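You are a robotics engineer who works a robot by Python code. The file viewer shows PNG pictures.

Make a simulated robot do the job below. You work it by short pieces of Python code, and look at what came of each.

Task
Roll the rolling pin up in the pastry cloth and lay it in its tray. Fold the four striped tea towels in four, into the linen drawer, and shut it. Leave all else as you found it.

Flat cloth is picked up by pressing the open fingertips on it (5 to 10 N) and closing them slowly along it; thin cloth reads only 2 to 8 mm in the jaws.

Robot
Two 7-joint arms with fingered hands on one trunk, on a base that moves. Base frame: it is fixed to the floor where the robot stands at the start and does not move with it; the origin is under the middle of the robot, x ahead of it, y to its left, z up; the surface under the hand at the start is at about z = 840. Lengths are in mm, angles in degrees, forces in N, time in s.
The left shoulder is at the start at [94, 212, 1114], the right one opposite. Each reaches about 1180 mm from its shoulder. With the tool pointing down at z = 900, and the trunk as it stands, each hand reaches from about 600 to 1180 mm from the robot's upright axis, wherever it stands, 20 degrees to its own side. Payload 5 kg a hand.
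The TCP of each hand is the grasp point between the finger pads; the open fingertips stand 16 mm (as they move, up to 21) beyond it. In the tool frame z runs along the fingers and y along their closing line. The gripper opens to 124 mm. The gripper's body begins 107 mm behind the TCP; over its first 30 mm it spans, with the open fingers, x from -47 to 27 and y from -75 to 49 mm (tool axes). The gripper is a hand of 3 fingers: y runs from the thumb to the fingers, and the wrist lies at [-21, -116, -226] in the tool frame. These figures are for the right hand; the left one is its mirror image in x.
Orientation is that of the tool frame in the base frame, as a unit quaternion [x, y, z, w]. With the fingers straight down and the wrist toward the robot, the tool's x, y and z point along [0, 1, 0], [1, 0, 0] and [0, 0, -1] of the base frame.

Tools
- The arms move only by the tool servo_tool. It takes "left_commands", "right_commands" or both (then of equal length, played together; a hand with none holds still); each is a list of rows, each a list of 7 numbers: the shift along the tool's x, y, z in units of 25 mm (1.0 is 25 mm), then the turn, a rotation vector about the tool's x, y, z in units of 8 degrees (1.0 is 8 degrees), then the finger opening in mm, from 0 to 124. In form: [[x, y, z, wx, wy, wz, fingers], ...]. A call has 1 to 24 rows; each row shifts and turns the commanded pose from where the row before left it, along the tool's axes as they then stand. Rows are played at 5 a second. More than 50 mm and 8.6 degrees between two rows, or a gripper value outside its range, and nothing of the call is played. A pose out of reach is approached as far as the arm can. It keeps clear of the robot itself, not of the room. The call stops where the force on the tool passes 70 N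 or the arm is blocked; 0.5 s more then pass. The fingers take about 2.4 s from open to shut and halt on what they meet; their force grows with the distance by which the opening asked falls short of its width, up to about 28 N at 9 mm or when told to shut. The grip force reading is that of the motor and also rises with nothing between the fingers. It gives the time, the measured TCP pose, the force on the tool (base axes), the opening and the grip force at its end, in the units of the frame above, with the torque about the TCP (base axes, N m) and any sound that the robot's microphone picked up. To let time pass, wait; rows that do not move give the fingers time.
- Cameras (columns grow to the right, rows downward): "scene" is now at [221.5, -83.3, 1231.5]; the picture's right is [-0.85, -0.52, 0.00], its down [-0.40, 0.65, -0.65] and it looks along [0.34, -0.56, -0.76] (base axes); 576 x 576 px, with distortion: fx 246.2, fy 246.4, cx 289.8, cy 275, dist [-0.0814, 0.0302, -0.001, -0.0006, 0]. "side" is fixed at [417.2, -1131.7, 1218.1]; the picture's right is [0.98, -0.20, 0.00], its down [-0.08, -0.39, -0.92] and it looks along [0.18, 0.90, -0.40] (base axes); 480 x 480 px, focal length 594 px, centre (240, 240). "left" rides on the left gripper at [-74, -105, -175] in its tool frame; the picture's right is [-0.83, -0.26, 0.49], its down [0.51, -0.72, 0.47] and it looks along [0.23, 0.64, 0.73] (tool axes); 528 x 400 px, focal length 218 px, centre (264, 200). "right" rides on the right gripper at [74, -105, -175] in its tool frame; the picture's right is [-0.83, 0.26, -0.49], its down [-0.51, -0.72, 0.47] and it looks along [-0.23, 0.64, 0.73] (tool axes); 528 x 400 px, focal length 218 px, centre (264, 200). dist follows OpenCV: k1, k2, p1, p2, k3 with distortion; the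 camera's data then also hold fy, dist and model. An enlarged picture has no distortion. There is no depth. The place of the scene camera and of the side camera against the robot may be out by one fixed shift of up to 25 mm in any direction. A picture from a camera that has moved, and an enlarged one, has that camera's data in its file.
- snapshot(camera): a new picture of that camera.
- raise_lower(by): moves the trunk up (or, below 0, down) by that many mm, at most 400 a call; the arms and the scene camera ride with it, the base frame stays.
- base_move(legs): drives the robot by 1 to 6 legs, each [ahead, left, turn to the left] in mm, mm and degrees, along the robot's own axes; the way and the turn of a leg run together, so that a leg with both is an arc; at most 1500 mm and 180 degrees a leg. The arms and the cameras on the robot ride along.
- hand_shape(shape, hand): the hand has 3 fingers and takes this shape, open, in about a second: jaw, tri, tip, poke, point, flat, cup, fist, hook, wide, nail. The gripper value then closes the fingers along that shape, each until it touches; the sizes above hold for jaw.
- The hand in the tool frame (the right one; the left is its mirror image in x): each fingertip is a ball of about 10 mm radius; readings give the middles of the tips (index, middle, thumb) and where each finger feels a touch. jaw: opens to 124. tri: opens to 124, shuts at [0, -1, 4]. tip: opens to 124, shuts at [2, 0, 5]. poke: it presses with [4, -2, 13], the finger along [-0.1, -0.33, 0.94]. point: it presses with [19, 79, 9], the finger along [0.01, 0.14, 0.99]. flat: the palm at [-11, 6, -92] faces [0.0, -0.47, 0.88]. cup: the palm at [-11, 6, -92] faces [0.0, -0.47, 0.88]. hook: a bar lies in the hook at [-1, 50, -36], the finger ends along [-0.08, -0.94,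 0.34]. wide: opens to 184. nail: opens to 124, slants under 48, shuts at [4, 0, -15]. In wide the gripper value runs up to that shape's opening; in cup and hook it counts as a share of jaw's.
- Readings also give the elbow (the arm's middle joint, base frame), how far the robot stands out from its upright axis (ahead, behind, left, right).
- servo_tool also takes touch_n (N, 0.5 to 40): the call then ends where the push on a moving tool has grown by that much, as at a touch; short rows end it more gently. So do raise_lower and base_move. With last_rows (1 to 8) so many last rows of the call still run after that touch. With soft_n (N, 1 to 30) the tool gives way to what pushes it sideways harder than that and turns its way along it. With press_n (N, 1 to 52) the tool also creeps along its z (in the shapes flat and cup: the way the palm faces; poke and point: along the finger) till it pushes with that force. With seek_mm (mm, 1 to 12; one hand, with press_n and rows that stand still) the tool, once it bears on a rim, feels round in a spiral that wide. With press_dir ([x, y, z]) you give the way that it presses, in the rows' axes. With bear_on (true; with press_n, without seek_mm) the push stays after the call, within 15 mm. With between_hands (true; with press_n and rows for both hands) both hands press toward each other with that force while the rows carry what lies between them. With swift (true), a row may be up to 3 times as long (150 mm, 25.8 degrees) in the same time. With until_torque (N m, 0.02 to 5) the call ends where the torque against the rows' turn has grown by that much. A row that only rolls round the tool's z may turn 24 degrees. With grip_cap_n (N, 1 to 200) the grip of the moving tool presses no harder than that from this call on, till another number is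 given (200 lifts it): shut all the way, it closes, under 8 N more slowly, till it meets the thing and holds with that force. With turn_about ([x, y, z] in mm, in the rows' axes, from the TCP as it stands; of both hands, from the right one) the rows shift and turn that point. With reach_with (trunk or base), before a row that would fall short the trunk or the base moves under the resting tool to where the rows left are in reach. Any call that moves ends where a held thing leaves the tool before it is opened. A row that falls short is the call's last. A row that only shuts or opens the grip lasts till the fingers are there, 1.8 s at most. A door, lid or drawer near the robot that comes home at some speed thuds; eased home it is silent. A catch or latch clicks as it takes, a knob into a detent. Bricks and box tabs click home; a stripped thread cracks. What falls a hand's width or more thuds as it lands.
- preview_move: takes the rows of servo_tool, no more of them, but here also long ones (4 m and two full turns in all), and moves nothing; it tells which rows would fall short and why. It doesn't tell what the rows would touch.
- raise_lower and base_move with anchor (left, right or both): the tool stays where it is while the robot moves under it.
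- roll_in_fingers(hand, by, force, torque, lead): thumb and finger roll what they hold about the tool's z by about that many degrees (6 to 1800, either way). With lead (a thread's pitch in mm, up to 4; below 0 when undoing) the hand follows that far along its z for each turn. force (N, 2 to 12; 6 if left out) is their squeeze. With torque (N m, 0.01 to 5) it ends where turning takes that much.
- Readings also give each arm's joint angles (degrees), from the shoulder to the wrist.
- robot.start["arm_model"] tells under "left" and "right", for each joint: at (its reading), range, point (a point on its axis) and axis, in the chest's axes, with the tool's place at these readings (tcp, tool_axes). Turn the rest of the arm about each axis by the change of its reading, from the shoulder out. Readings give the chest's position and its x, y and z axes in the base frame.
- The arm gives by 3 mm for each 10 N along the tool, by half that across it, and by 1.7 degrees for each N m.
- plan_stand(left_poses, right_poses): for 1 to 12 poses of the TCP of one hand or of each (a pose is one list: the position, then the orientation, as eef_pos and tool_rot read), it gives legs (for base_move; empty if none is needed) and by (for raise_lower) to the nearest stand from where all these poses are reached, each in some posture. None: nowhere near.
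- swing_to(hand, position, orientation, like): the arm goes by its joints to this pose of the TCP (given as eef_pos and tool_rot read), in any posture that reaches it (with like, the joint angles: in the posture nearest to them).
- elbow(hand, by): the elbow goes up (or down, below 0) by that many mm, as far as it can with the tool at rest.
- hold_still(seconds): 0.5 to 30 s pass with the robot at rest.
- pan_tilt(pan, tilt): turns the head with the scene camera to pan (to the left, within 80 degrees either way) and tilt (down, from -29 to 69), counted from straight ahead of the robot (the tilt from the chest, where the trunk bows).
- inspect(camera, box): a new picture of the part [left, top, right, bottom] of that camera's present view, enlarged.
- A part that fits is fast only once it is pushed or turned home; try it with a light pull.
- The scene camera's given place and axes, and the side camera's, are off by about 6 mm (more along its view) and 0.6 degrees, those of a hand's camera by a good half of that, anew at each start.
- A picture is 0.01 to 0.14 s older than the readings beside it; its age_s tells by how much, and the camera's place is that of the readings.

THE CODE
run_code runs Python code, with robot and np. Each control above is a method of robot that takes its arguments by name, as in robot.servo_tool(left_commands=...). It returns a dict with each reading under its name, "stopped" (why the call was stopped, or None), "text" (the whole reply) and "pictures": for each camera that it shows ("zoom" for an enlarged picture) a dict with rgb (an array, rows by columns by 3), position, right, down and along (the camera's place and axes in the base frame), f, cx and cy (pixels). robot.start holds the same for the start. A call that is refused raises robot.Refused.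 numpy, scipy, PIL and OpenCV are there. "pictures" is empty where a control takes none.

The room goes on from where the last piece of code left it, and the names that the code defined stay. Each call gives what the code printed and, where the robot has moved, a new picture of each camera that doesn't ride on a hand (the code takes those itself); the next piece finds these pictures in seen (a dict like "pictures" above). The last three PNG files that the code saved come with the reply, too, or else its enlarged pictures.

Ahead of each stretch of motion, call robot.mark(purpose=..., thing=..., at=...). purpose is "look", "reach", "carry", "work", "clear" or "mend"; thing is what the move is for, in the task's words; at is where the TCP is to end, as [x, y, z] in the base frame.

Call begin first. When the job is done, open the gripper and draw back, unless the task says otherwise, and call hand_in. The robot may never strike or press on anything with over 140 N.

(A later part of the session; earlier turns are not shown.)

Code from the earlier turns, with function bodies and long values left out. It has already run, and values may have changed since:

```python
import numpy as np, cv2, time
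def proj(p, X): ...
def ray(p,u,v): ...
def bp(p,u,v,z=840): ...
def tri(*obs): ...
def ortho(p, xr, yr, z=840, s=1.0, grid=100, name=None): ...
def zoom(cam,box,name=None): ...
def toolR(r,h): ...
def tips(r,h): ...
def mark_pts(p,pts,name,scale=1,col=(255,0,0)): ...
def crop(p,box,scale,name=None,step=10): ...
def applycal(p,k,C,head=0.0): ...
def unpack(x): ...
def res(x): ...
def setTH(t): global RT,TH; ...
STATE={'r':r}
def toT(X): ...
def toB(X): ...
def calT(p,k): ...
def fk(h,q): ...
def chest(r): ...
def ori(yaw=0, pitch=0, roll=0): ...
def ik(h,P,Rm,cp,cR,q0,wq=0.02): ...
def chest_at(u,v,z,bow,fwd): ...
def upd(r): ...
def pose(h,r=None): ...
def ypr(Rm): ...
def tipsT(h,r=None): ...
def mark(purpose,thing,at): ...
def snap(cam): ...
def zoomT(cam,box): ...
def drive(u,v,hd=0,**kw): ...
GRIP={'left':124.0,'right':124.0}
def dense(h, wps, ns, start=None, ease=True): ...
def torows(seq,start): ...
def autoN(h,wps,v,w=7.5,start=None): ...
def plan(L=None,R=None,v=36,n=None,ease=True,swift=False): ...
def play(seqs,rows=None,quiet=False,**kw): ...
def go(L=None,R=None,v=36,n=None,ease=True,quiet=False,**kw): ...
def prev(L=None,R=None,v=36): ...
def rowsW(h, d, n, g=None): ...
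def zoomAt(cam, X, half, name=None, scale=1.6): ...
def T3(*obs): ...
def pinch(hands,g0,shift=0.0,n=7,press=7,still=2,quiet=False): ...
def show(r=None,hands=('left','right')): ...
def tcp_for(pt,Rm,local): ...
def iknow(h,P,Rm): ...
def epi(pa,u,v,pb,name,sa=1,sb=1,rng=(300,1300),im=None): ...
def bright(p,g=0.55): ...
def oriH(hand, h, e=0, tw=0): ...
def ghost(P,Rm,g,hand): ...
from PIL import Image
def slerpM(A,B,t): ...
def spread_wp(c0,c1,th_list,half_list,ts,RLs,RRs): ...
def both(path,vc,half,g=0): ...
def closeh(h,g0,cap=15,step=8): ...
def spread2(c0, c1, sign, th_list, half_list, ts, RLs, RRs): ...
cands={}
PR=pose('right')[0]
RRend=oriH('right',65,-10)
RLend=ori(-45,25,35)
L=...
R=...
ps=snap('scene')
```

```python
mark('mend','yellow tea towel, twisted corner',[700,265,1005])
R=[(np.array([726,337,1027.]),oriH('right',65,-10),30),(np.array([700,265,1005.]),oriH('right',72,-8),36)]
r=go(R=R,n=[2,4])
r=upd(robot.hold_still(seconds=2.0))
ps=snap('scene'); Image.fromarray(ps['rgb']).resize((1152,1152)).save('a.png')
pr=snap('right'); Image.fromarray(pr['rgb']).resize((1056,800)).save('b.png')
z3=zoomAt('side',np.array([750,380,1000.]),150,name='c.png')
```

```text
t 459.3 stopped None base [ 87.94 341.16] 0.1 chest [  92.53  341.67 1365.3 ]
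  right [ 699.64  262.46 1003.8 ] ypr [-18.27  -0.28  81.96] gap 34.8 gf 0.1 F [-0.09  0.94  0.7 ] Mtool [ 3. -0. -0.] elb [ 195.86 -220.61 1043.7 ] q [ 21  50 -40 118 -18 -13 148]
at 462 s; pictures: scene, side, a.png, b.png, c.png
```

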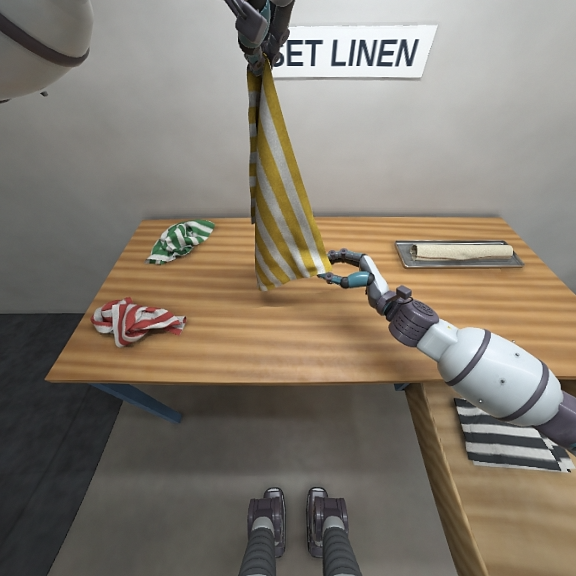

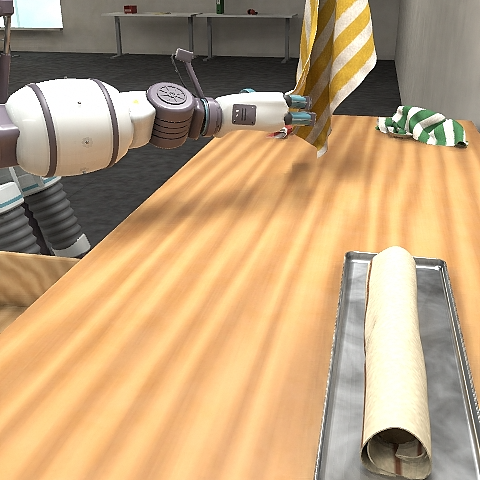

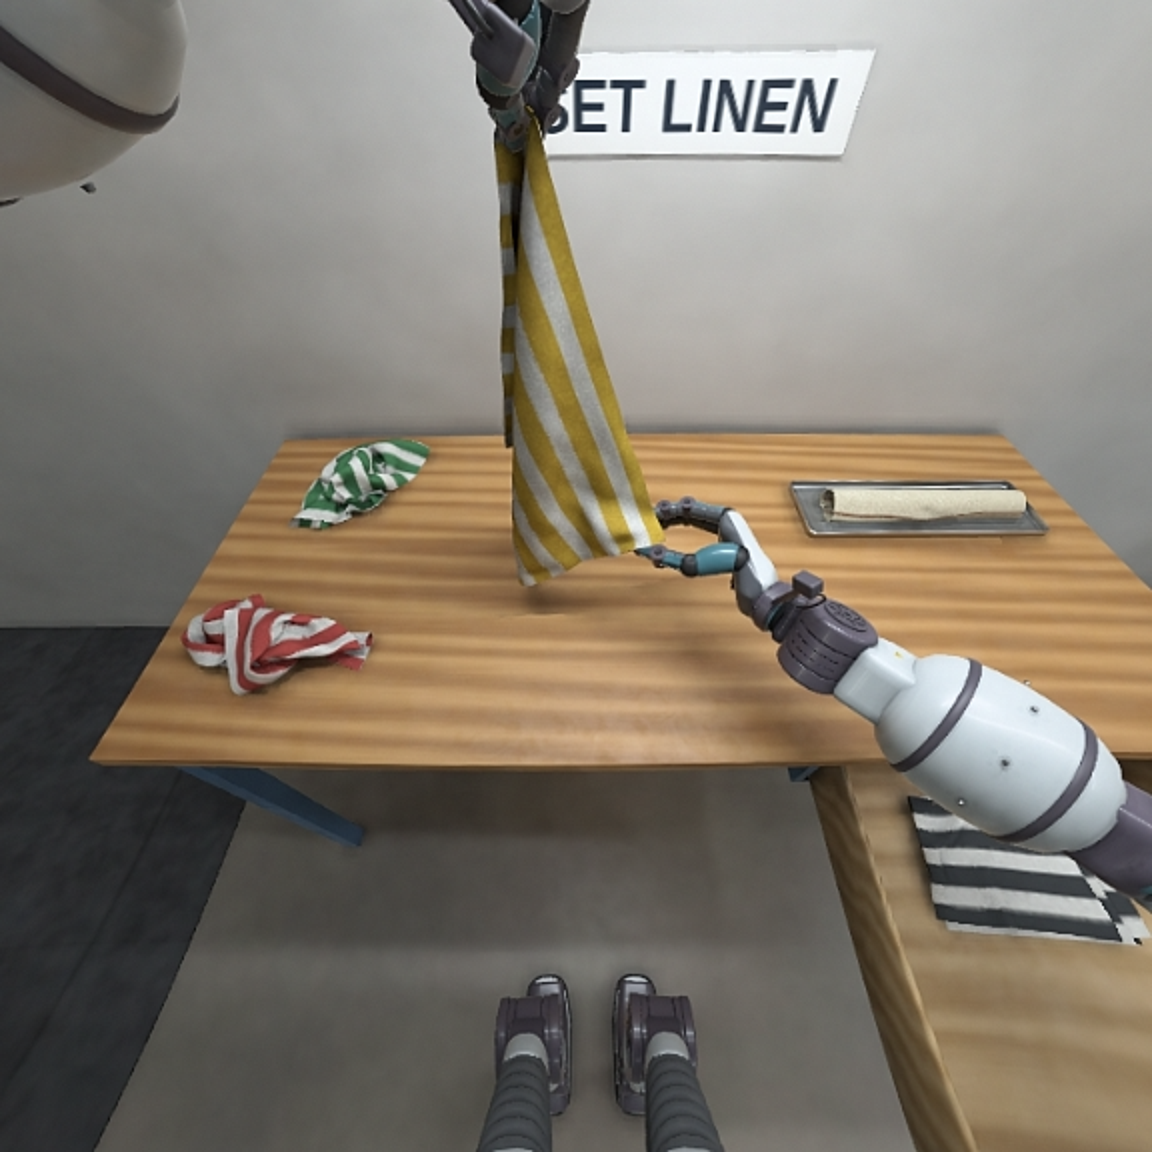

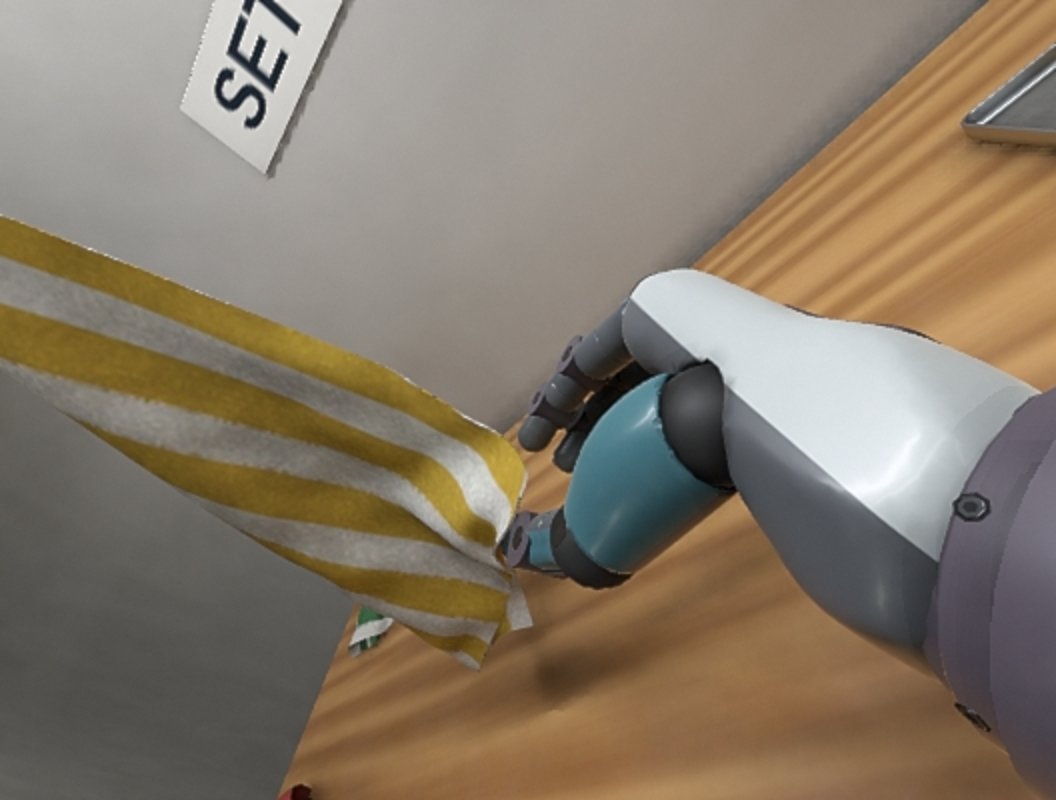

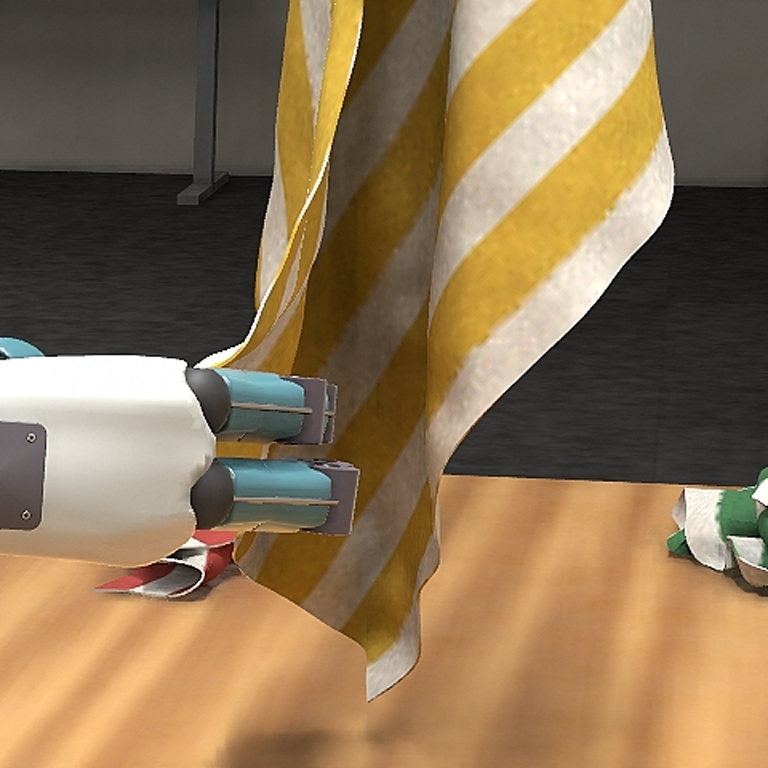

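```python
X=np.array([685,265,1010.])
z1=zoomAt('scene',X,70,name='a.png')
z2=zoomAt('right',X,55,name='b.png')
print(tipsT('right'))
```

```text
[[ 726.8   260.44 1011.68]
 [ 726.28  257.01  987.41]
 [ 674.6   274.07 1002.72]]
at 463 s; pictures: a.png, b.png
```

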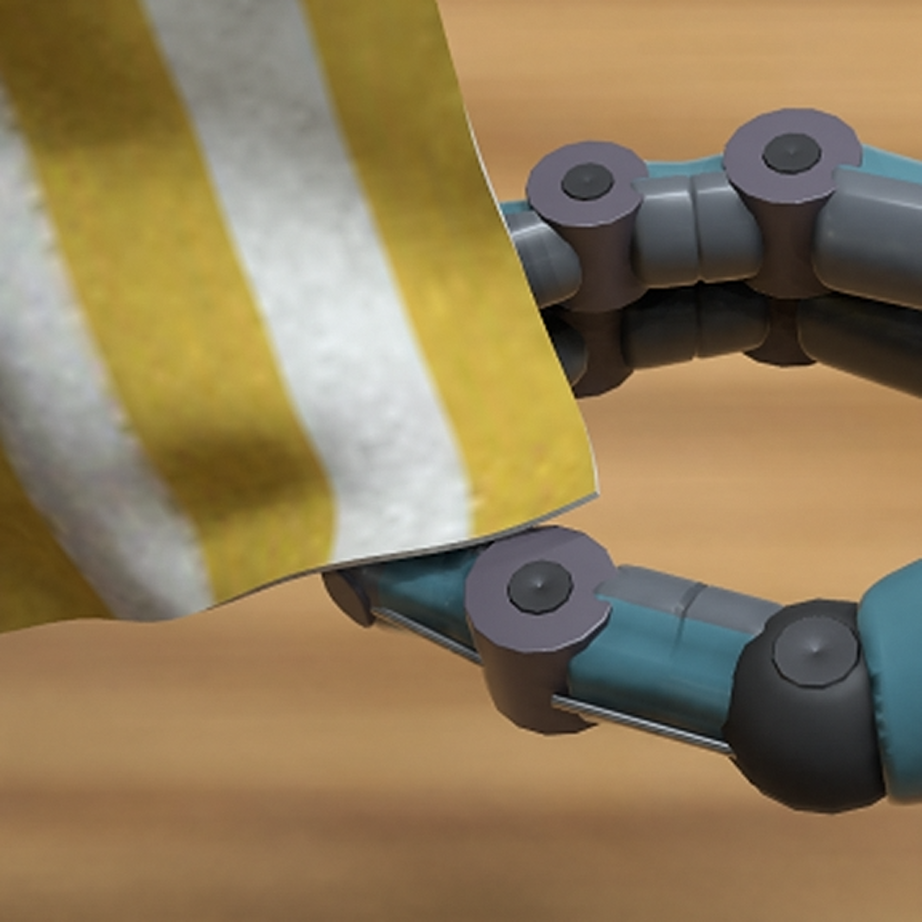

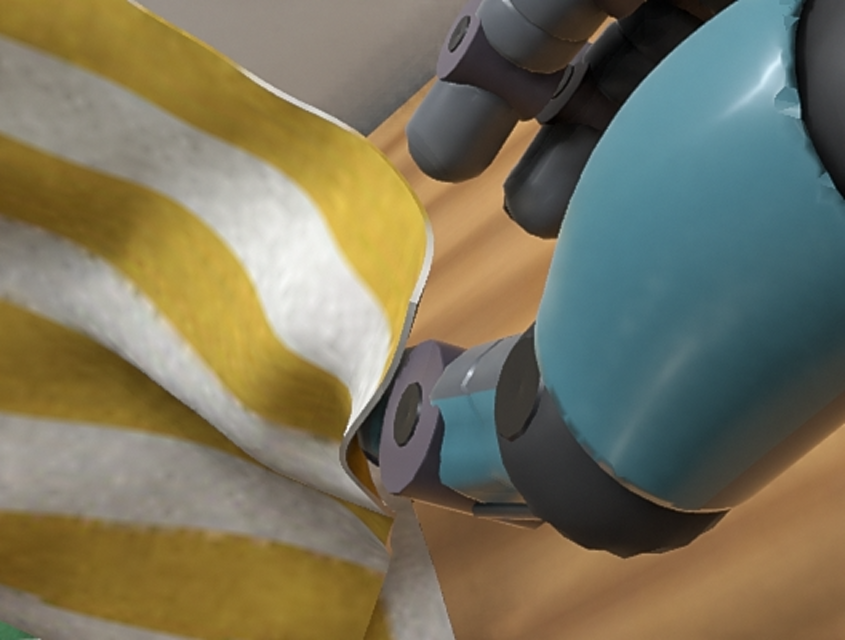

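```python
mark('mend','yellow tea towel, second corner',[690,225,995])
r=go(R=[(np.array([690,225,993.]),oriH('right',80,-10),36)],n=[4])
r=upd(robot.hold_still(seconds=2.5))
X=np.array([700,290,1000.])
z1=zoomAt('scene',X,100,name='a.png')
z2=zoomAt('right',X,80,name='b.png')
```

```text
t 464.8 stopped None base [ 87.94 341.16] 0.1 chest [  92.21  341.64 1365.4 ]
  right [689.1  225.15 992.3 ] ypr [-9.84  0.14 80.09] gap 35.3 gf 0.0 F [-0.32 -1.24 -0.3 ] Mtool [-2. -1. -0.] elb [ 203.46 -255.87 1090.8 ] q [ 24  56 -42 114 -15  -1 148]
at 468 s; pictures: scene, side, a.png, b.png
```

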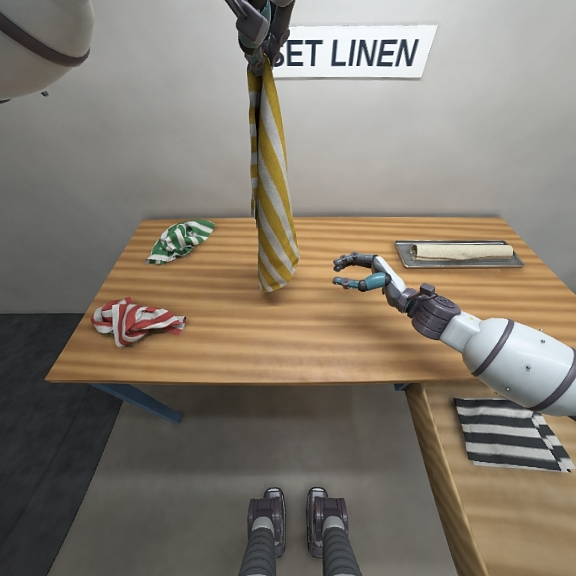

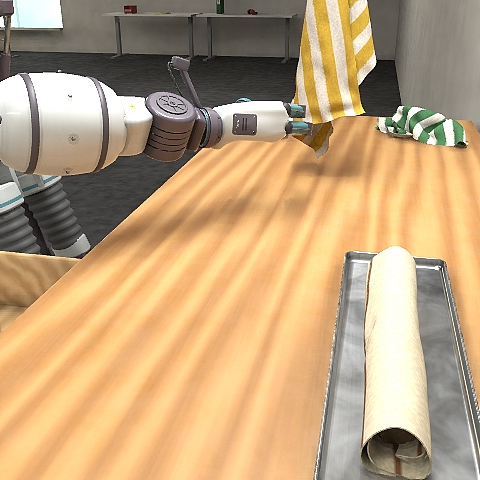

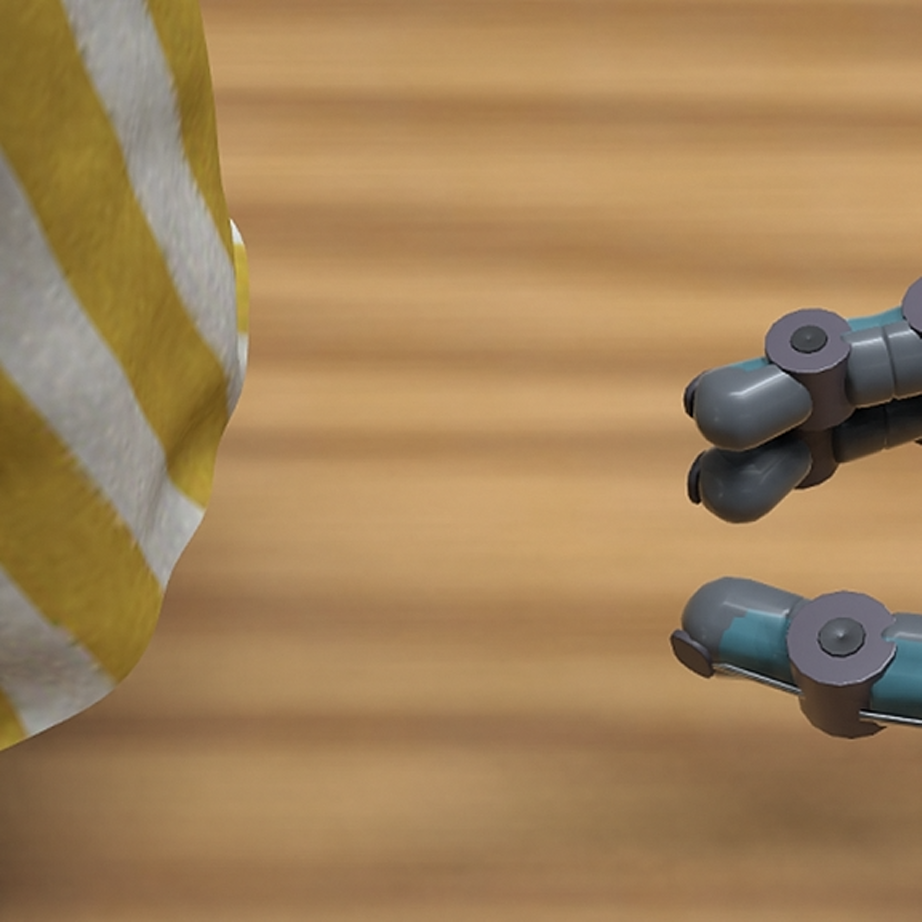

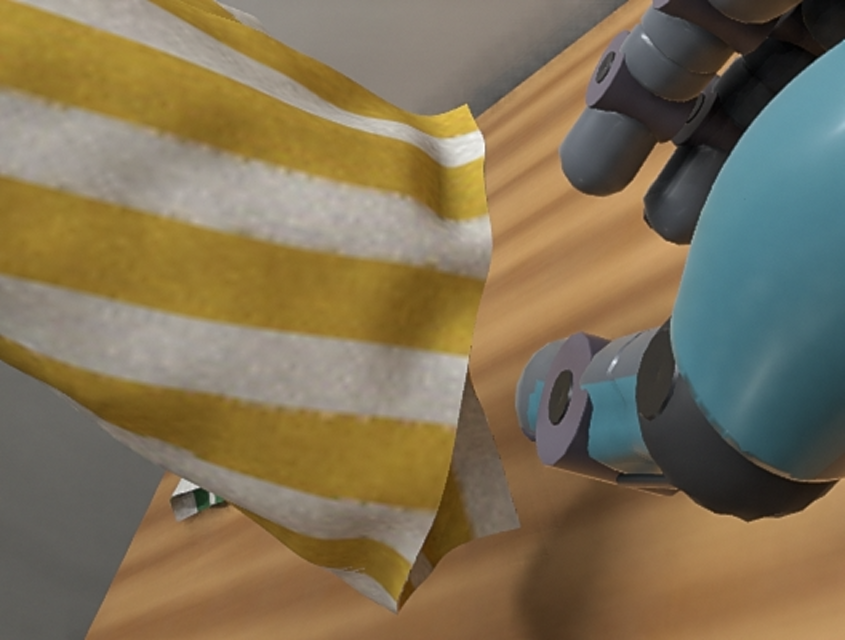

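```python
for Rm in [ori(-125,25,35),ori(-125,28,20),ori(-130,30,10)]:
    iknow('left',np.array([745,420,1432.]),Rm)
L=[(np.array([752,410,1432.]),ori(-85,27,28),0),(np.array([745,420,1432.]),ori(-125,28,20),0)]
R=[(np.array([745,235,1000.]),oriH('right',98,-12),36),(np.array([790,265,1005.]),oriH('right',115,-10),36)]
print(prev(L=L,R=R))
```

```text
left [ 745.  420. 1432.] q [ 77.  27. -19.  93. 112. -92. -64.] err 0.0 elbow [ 517.  761. 1213.] wrist [ 761.  638. 1562.]
left [ 745.  420. 1432.] q [  82.   23.  -21.   83.  117. -102.  -58.] err 0.0 elbow [ 541.  729. 1241.] wrist [ 816.  621. 1571.]
left [ 745.  420. 1432.] q [  85.   18.  -22.   72.  122. -113.  -56.] err 0.0 elbow [ 562.  687. 1263.] wrist [ 868.  595. 1570.]
every row is in reach
None
at 470 s; pictures: scene, side
```

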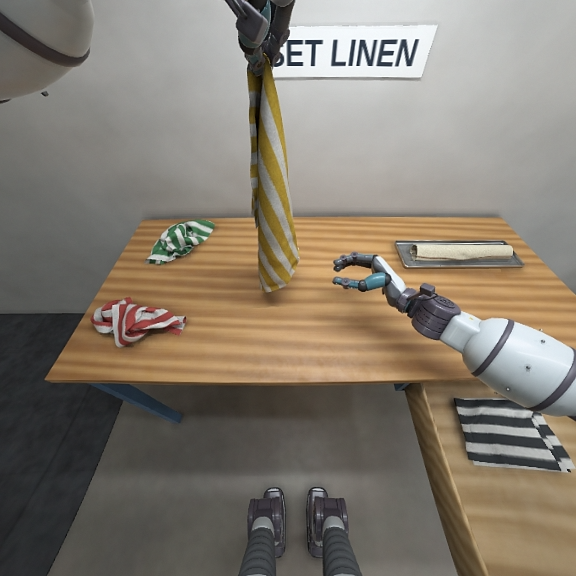

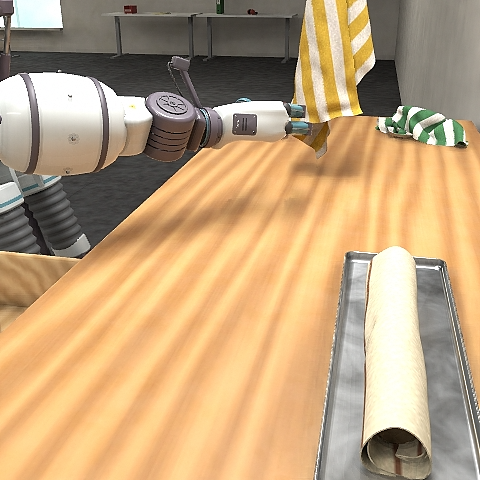

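```python
L=[(np.array([752,410,1432.]),ori(-90,25,35),0),(np.array([745,420,1432.]),ori(-135,25,35),0)]
R=[(np.array([705,235,1000.]),oriH('right',95,-12),36),(np.array([722,250,1005.]),oriH('right',108,-10),36)]
print(prev(L=L,R=R))
mark('mend','yellow tea towel, second corner',[722,250,1005])
r=go(L=L,R=R,n=[7,7])
r=upd(robot.hold_still(seconds=2.5))
X=np.array([695,335,1000.])
z1=zoomAt('scene',X,90,name='a.png')
z2=zoomAt('right',X,70,name='b.png')
```

```text
every row is in reach
None
t 473.6 stopped None base [ 87.94 341.16] 0.1 chest [  90.39  340.83 1365.6 ]
  left [ 746.09  420.95 1435.  ] ypr [-135.07   24.84   35.33] gap 0.0 gf 15.0 F [-1.12 -0.93 -0.5 ] Mtool [ 2. -1. -0.] elb [ 488.94  844.37 1326.3 ] q [ 92  41 -50  86 140 -82 -84]
  right [ 721.83  250.23 1005.9 ] ypr [17.69 -0.4  79.58] gap 35.3 gf 0.1 F [-0.09 -0.04  0.3 ] Mtool [-0. -0. -6.] elb [ 338.66 -242.85 1163.  ] q [ 58  55 -72  95 -15  31 157]
at 477 s; pictures: scene, side, a.png, b.png
```

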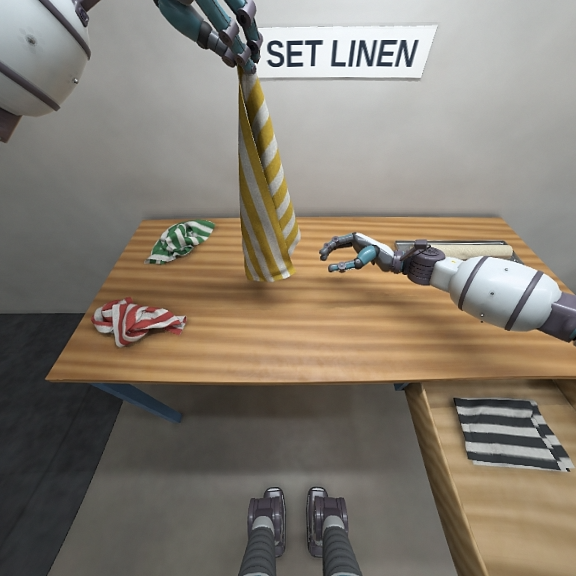

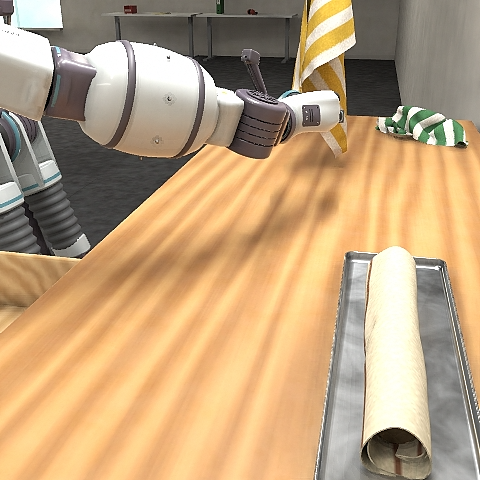

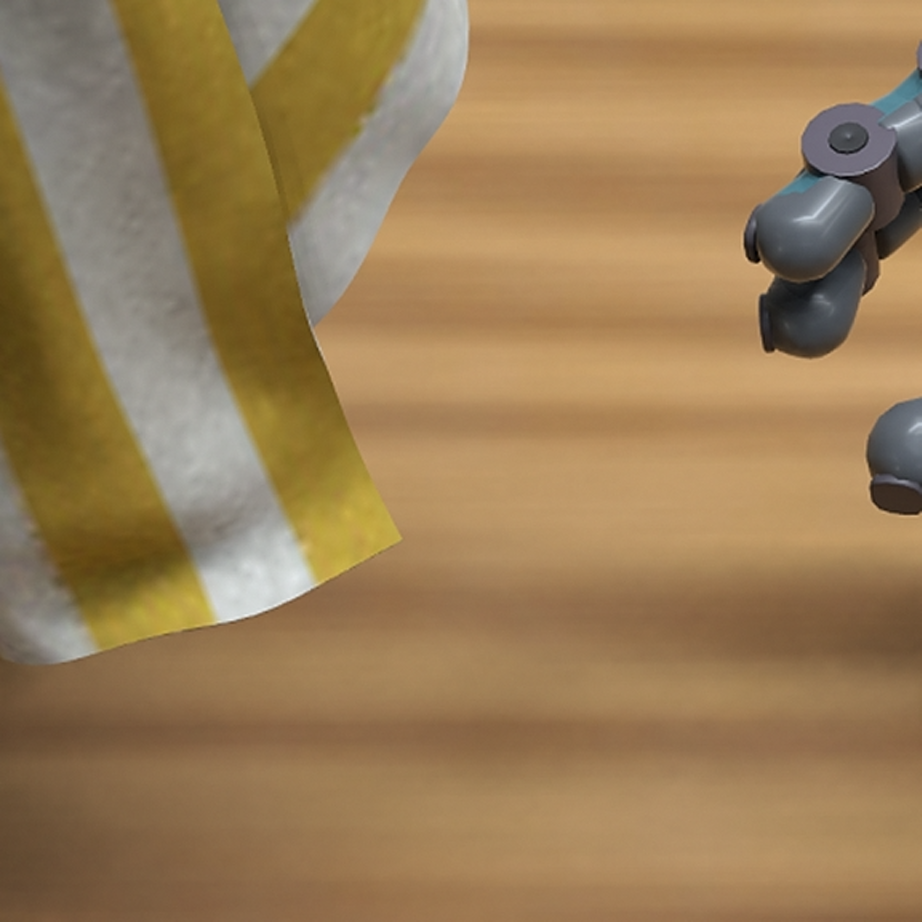

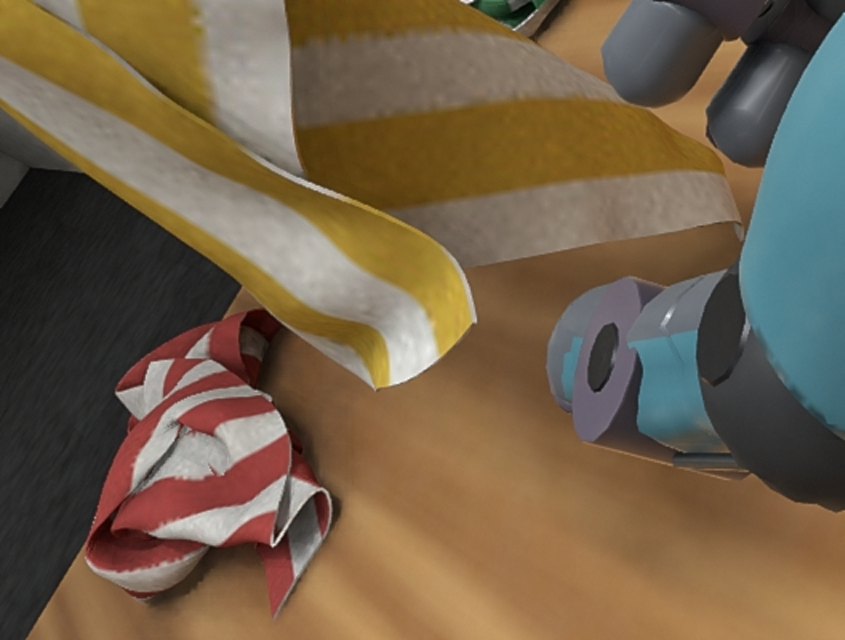

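```python
for a,b in [((401,539),(476,320)),((317,584),(440,358)),((216,622),(390,386)),((100,651),(376,388))]:
    print(T3((z1,1.6,*a),(z2,1.6,*b)))
epi(z1,345,410,z2,'b.png',1.6,1.6,rng=(600,900))
print(T3((z1,1.6,345,410),(z2,1.6,430,236)), T3((z1,1.6,345,410),(z2,1.6,400,220)))
```

```text
(array([699.57, 348.29, 980.18]), array([4.4, 4.4]))
(array([690.06, 365.27, 976.56]), array([3.8, 3.8]))
(array([680.04, 385.37, 976.4 ]), array([3.4, 3.4]))
(array([678.67, 409.02, 969.55]), array([3.7, 3.7]))
(array([714.08, 358.7 , 998.74]), array([1.4, 1.4])) (array([ 711.62,  358.97, 1005.37]), array([4.1, 4.1]))
at 477 s; pictures: b.png
```

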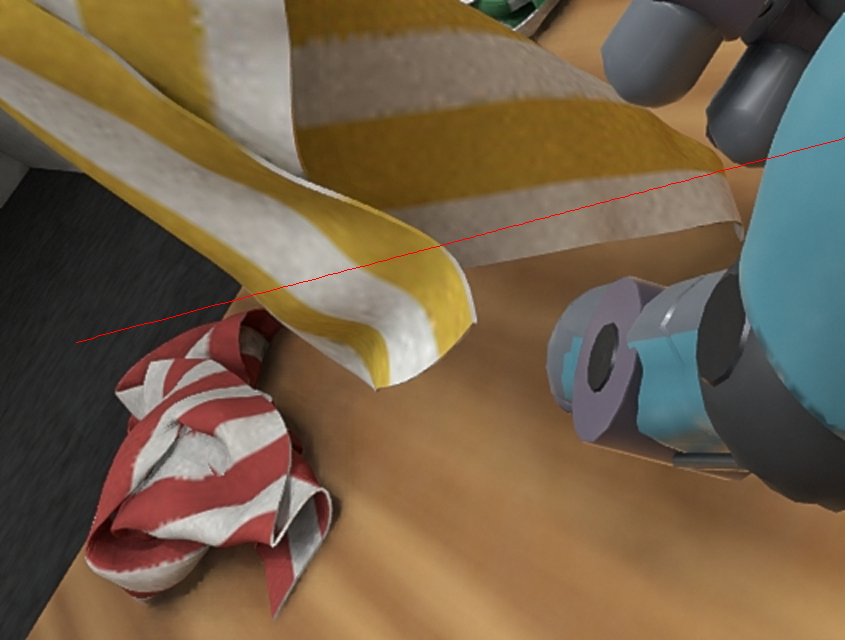

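```python
R=[(np.array([722,325,1000.]),oriH('right',113,-10),36),(np.array([703,370,993.]),oriH('right',114,-10),36)]
print(prev(R=R))
mark('mend','yellow tea towel, second corner',[703,370,993])
r=go(R=R,n=[3,4])
X=np.array([703,370,995.])
z1=zoomAt('scene',X,70,name='a.png')
z2=zoomAt('right',X,55,name='b.png')
print(tipsT('right'))
```

```text
every row is in reach
None
t 480.0 stopped None base [ 87.94 341.16] 0.1 chest [  90.82  341.57 1365.8 ]
  right [703.03 370.15 993.  ] ypr [24.02  0.23 80.36] gap 35.3 gf 0.0 F [0.24 0.44 0.4 ] Mtool [-3.  1. -2.] elb [ 395.06 -186.87 1139.8 ] q [ 62  46 -79  94 -15  27 156]
[[ 724.39  386.75 1000.73]
 [ 726.79  383.32  976.58]
 [ 676.78  361.51  991.4 ]]
at 480 s; pictures: scene, side, a.png, b.png
```

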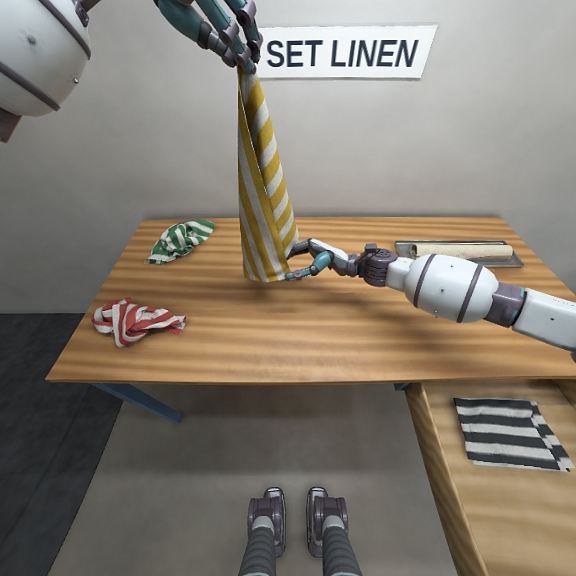

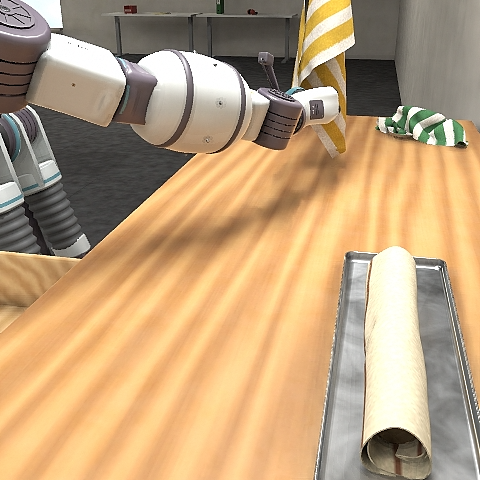

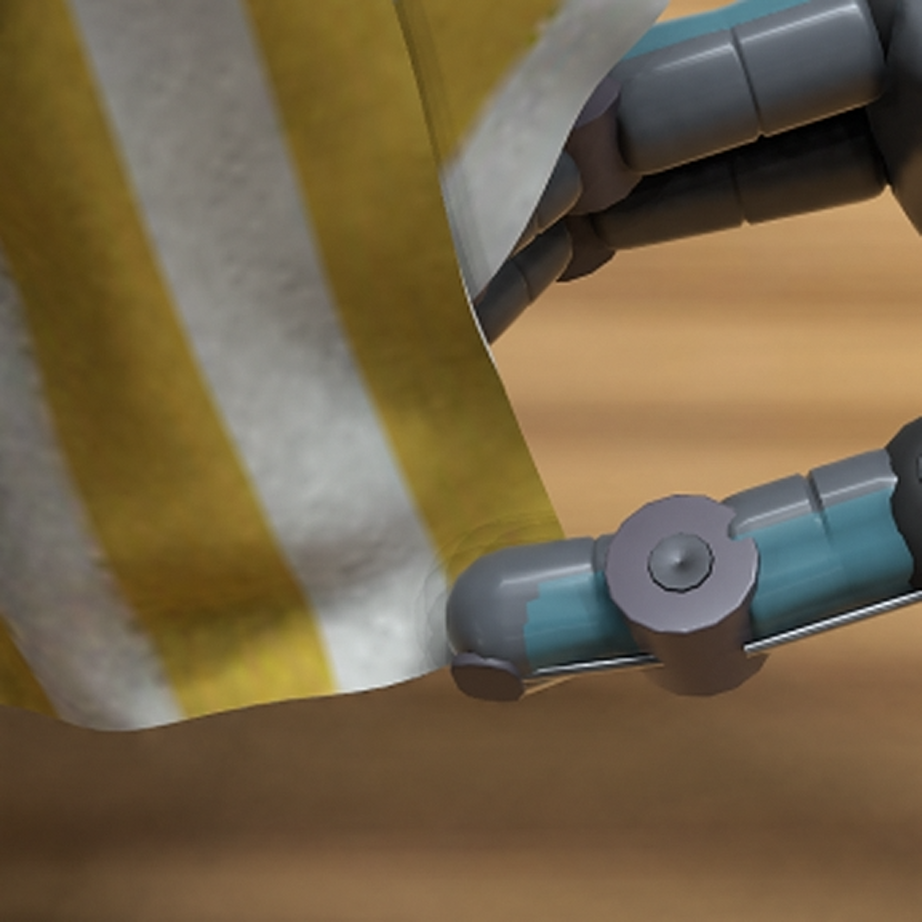

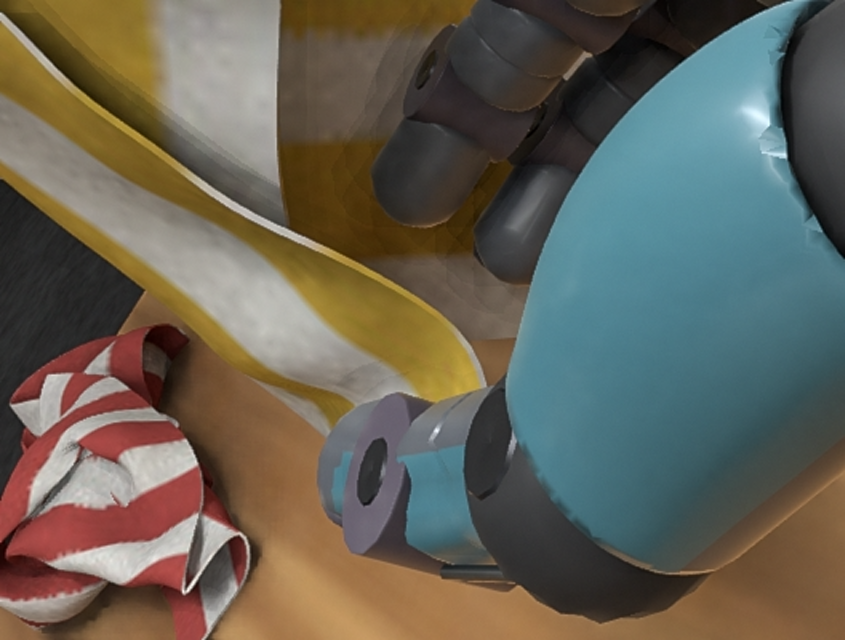

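```python
def closeh(h,g0,cap=15,step=10):
    gs=list(np.arange(g0-step,0,-step))+[0,0,0]
    for k in range(4):
        r=upd(robot.servo_tool(**{h+'_commands':[[0,0,0,0,0,0,float(g)] for g in gs]},grip_cap_n=cap))
        if r['stopped']: print('stopped:',r['stopped'])
        if (not r['stopped']) and r[h+'_gripper_force']>0.7*cap: break
        gs=[0,0]
    GRIP[h]=0.0
    show(hands=(h,)); print(r[h+'_fingertips']); return r
r=closeh('right',36)
z2=zoomAt('right',np.array([703,370,995.]),55,name='b.png')
z1=zoomAt('scene',np.array([703,370,995.]),70,name='a.png')
RL0=ori(-135,25,35); ts=[0.33,0.67,1.0]
cands={}
for nm,R1 in {'a':slerpM(oriH('right',114,-10),ori(0,25),0.33),'b':oriH('right',70,-15),'c':oriH('right',60,-25)}.items():
    L,R=spread2(np.array([724,395,1225.]),np.array([672,340,1205.]),1,[30,62,90],[195,195,212],ts,[slerpM(RL0,ori(0,25),t) for t in ts],[R1,slerpM(R1,ori(0,25),0.5),ori(0,25)])
    cands[nm]=(L,R); print(nm); prev(L=L,R=R)
```

```text
t 484.7 stopped None base [ 87.94 341.16] 0.1 chest [  90.86  341.48 1365.8 ]
  right [703.07 370.06 993.  ] ypr [23.96  0.18 80.31] gap 0.2 gf 14.7 F [-0.13  0.05  1.1 ] Mtool [ 3. -4. -4.] elb [ 395.06 -186.87 1139.8 ] q [ 62  46 -79  94 -16  27 156]
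    left_mean force [-0.09, -0.29, -0.2]
    right_mean force [-0.01, -0.12, -0.15]
[[7.3, 6.3, 5.0], [-16.6, 0.1, 4.0], [-0.2, -11.6, 3.2]]
a
every row is in reach
b
every row is in reach
c
every row is in reach
at 485 s; pictures: scene, side, b.png, a.png
```

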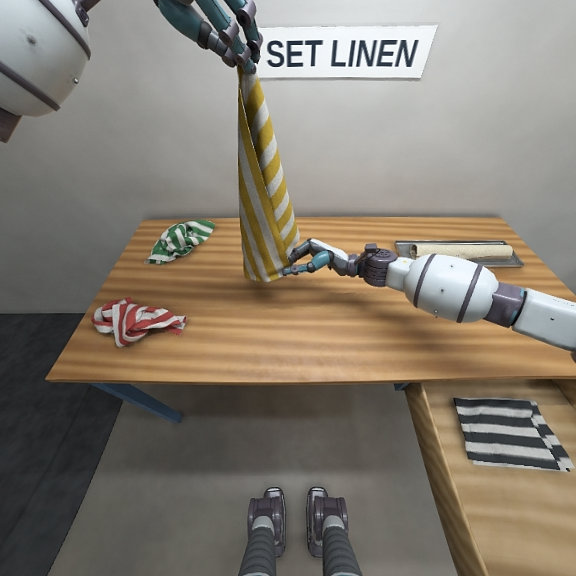

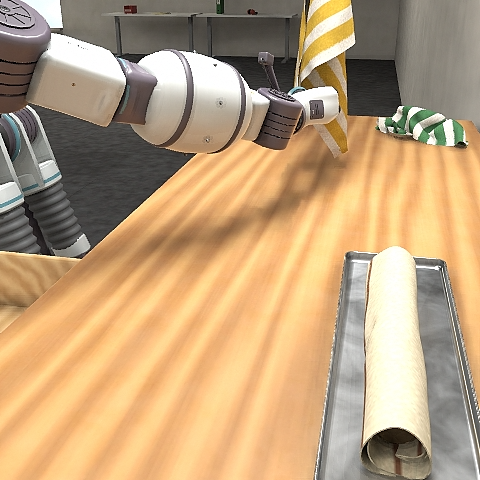

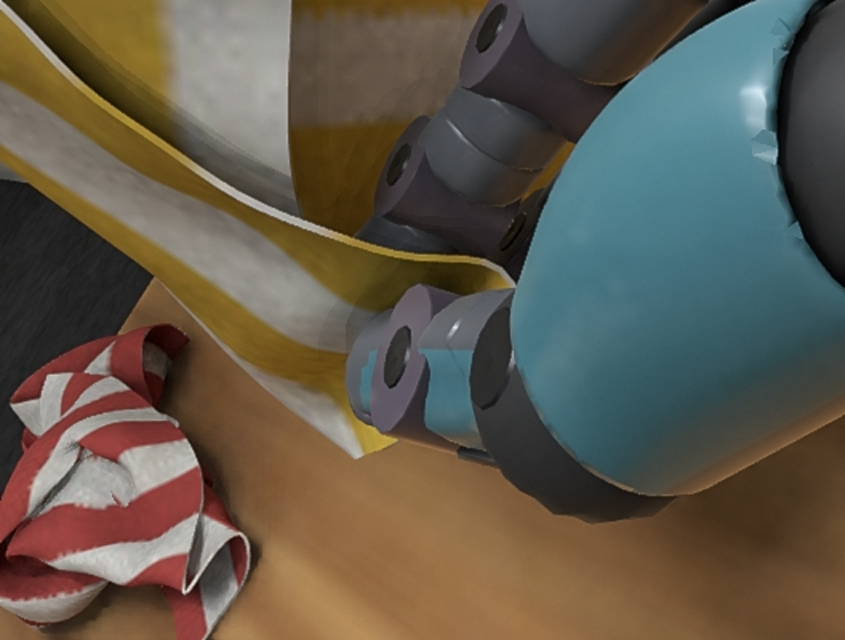

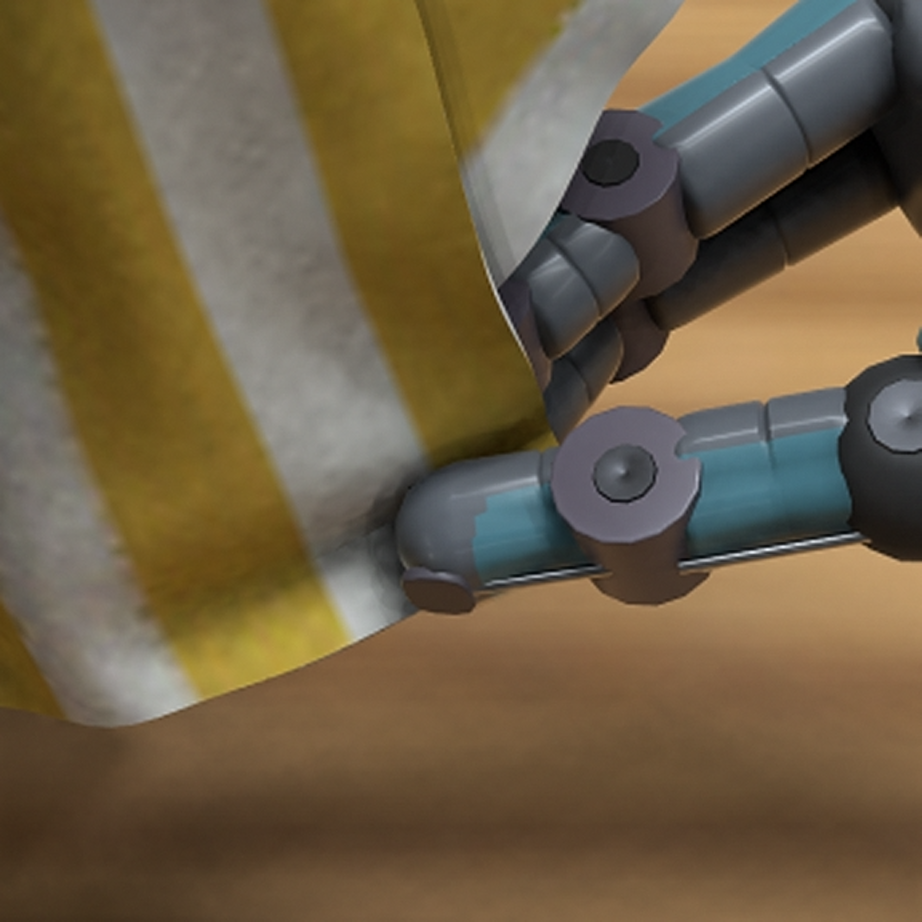

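```python
L,R=cands['a']
mark('work','yellow tea towel',[672,340,1205])
r=go(L=L,R=R,n=[7,7,7])
r=upd(robot.hold_still(seconds=1.0))
z1=zoomAt('scene',np.array([675,340,1020.]),290,name='a.png')
z3=zoomAt('side',np.array([675,250,1020.]),200,name='c.png')
```

```text
t 489.9 stopped None base [ 87.94 341.16] 0.1 chest [  91.19  341.73 1365.6 ]
  left [ 671.13  553.42 1203.6 ] ypr [-0.05 24.84 -0.14] gap 0.0 gf 15.6 F [-0.59 -0.15 -1.  ] Mtool [-1. -3.  2.] elb [ 314.23  984.75 1301.  ] q [ 80  68 -67 143  28 -80  75]
  right [ 674.12  129.48 1206.5 ] ypr [ 0.2  25.35  0.17] gap 0.2 gf 14.9 F [ 0.95 -0.67 -1.  ] Mtool [1. 0. 1.] elb [ 313.89 -299.09 1445.8 ] q [ 129   67 -121  143   28  -70   93]
at 492 s; pictures: scene, side, a.png, c.png
```

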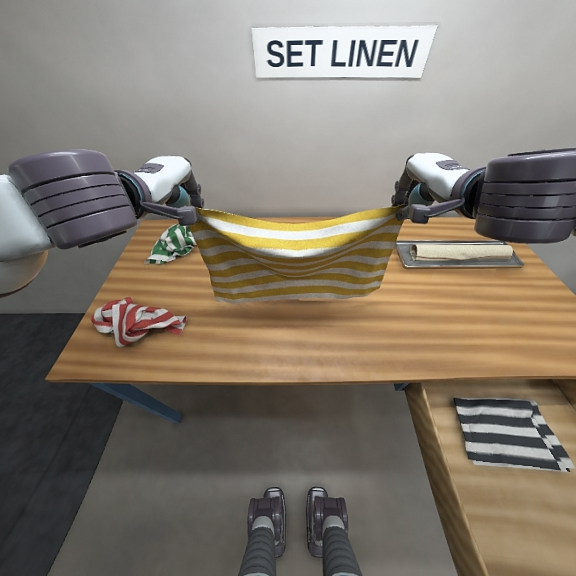

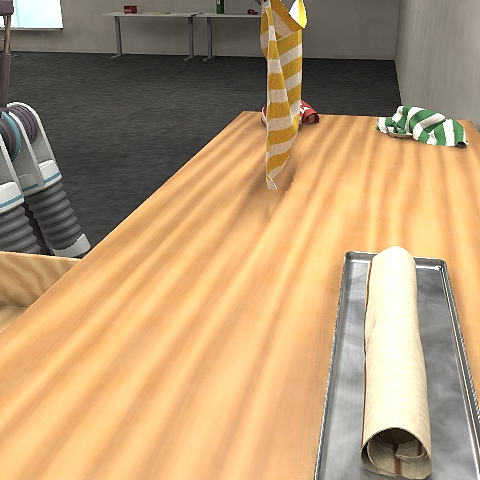

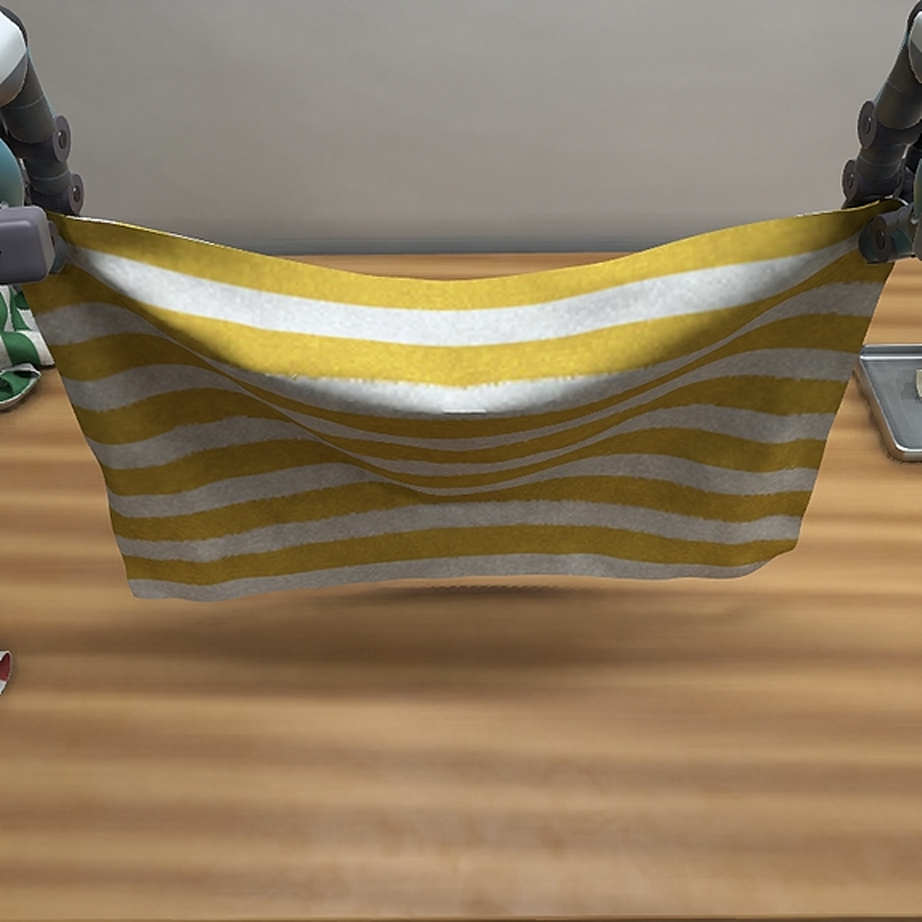

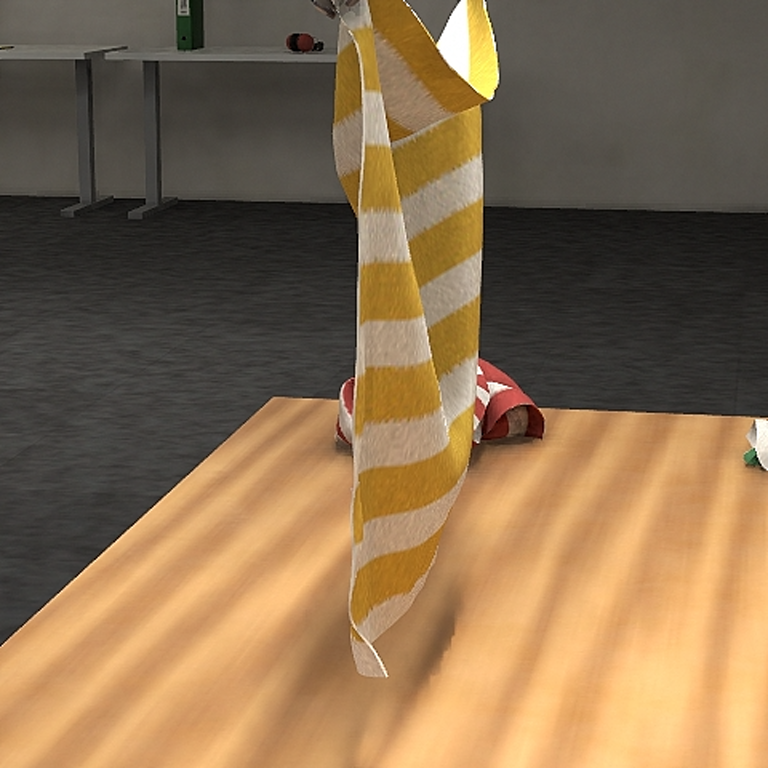

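```python
path=[(702,1184,22),(757,1158,18),(825,1110,13),(895,1040,8),(950,975,5)]
L,R=both(path,341,220)
print(prev(L=L,R=R))
mark('work','yellow tea towel',[950,341,975])
r=go(L=L,R=R,n=[3,2,3,3,4])
ps=snap('scene')
o=ortho(ps,(600,1100),(20,700),z=842,s=1.5,grid=50,name='a.png')
z3=zoomAt('side',np.array([830,250,900.]),200,name='c.png')
```

```text
every row is in reach
None
t 498.3 stopped None base [ 87.94 341.16] 0.1 chest [  91.29  342.   1366.5 ]
  left [952.54 558.63 976.7 ] ypr [-0.16  4.9  -0.44] gap 0.0 gf 14.7 F [-0.67  0.03 -0.4 ] Mtool [ 3. -4.  3.] elb [ 463.35  847.75 1221.7 ] q [ 78  42 -75  85  42 -57  51]
  right [949.26 118.77 974.3 ] ypr [-0.01  5.12 -0.32] gap 0.2 gf 15.1 F [-0.35  0.28  0.4 ] Mtool [-0.  2. -1.] elb [ 502.03 -148.33 1390.3 ] q [ 108   39 -123   86   52  -39   75]
at 498 s; pictures: scene, side, a.png, c.png
```

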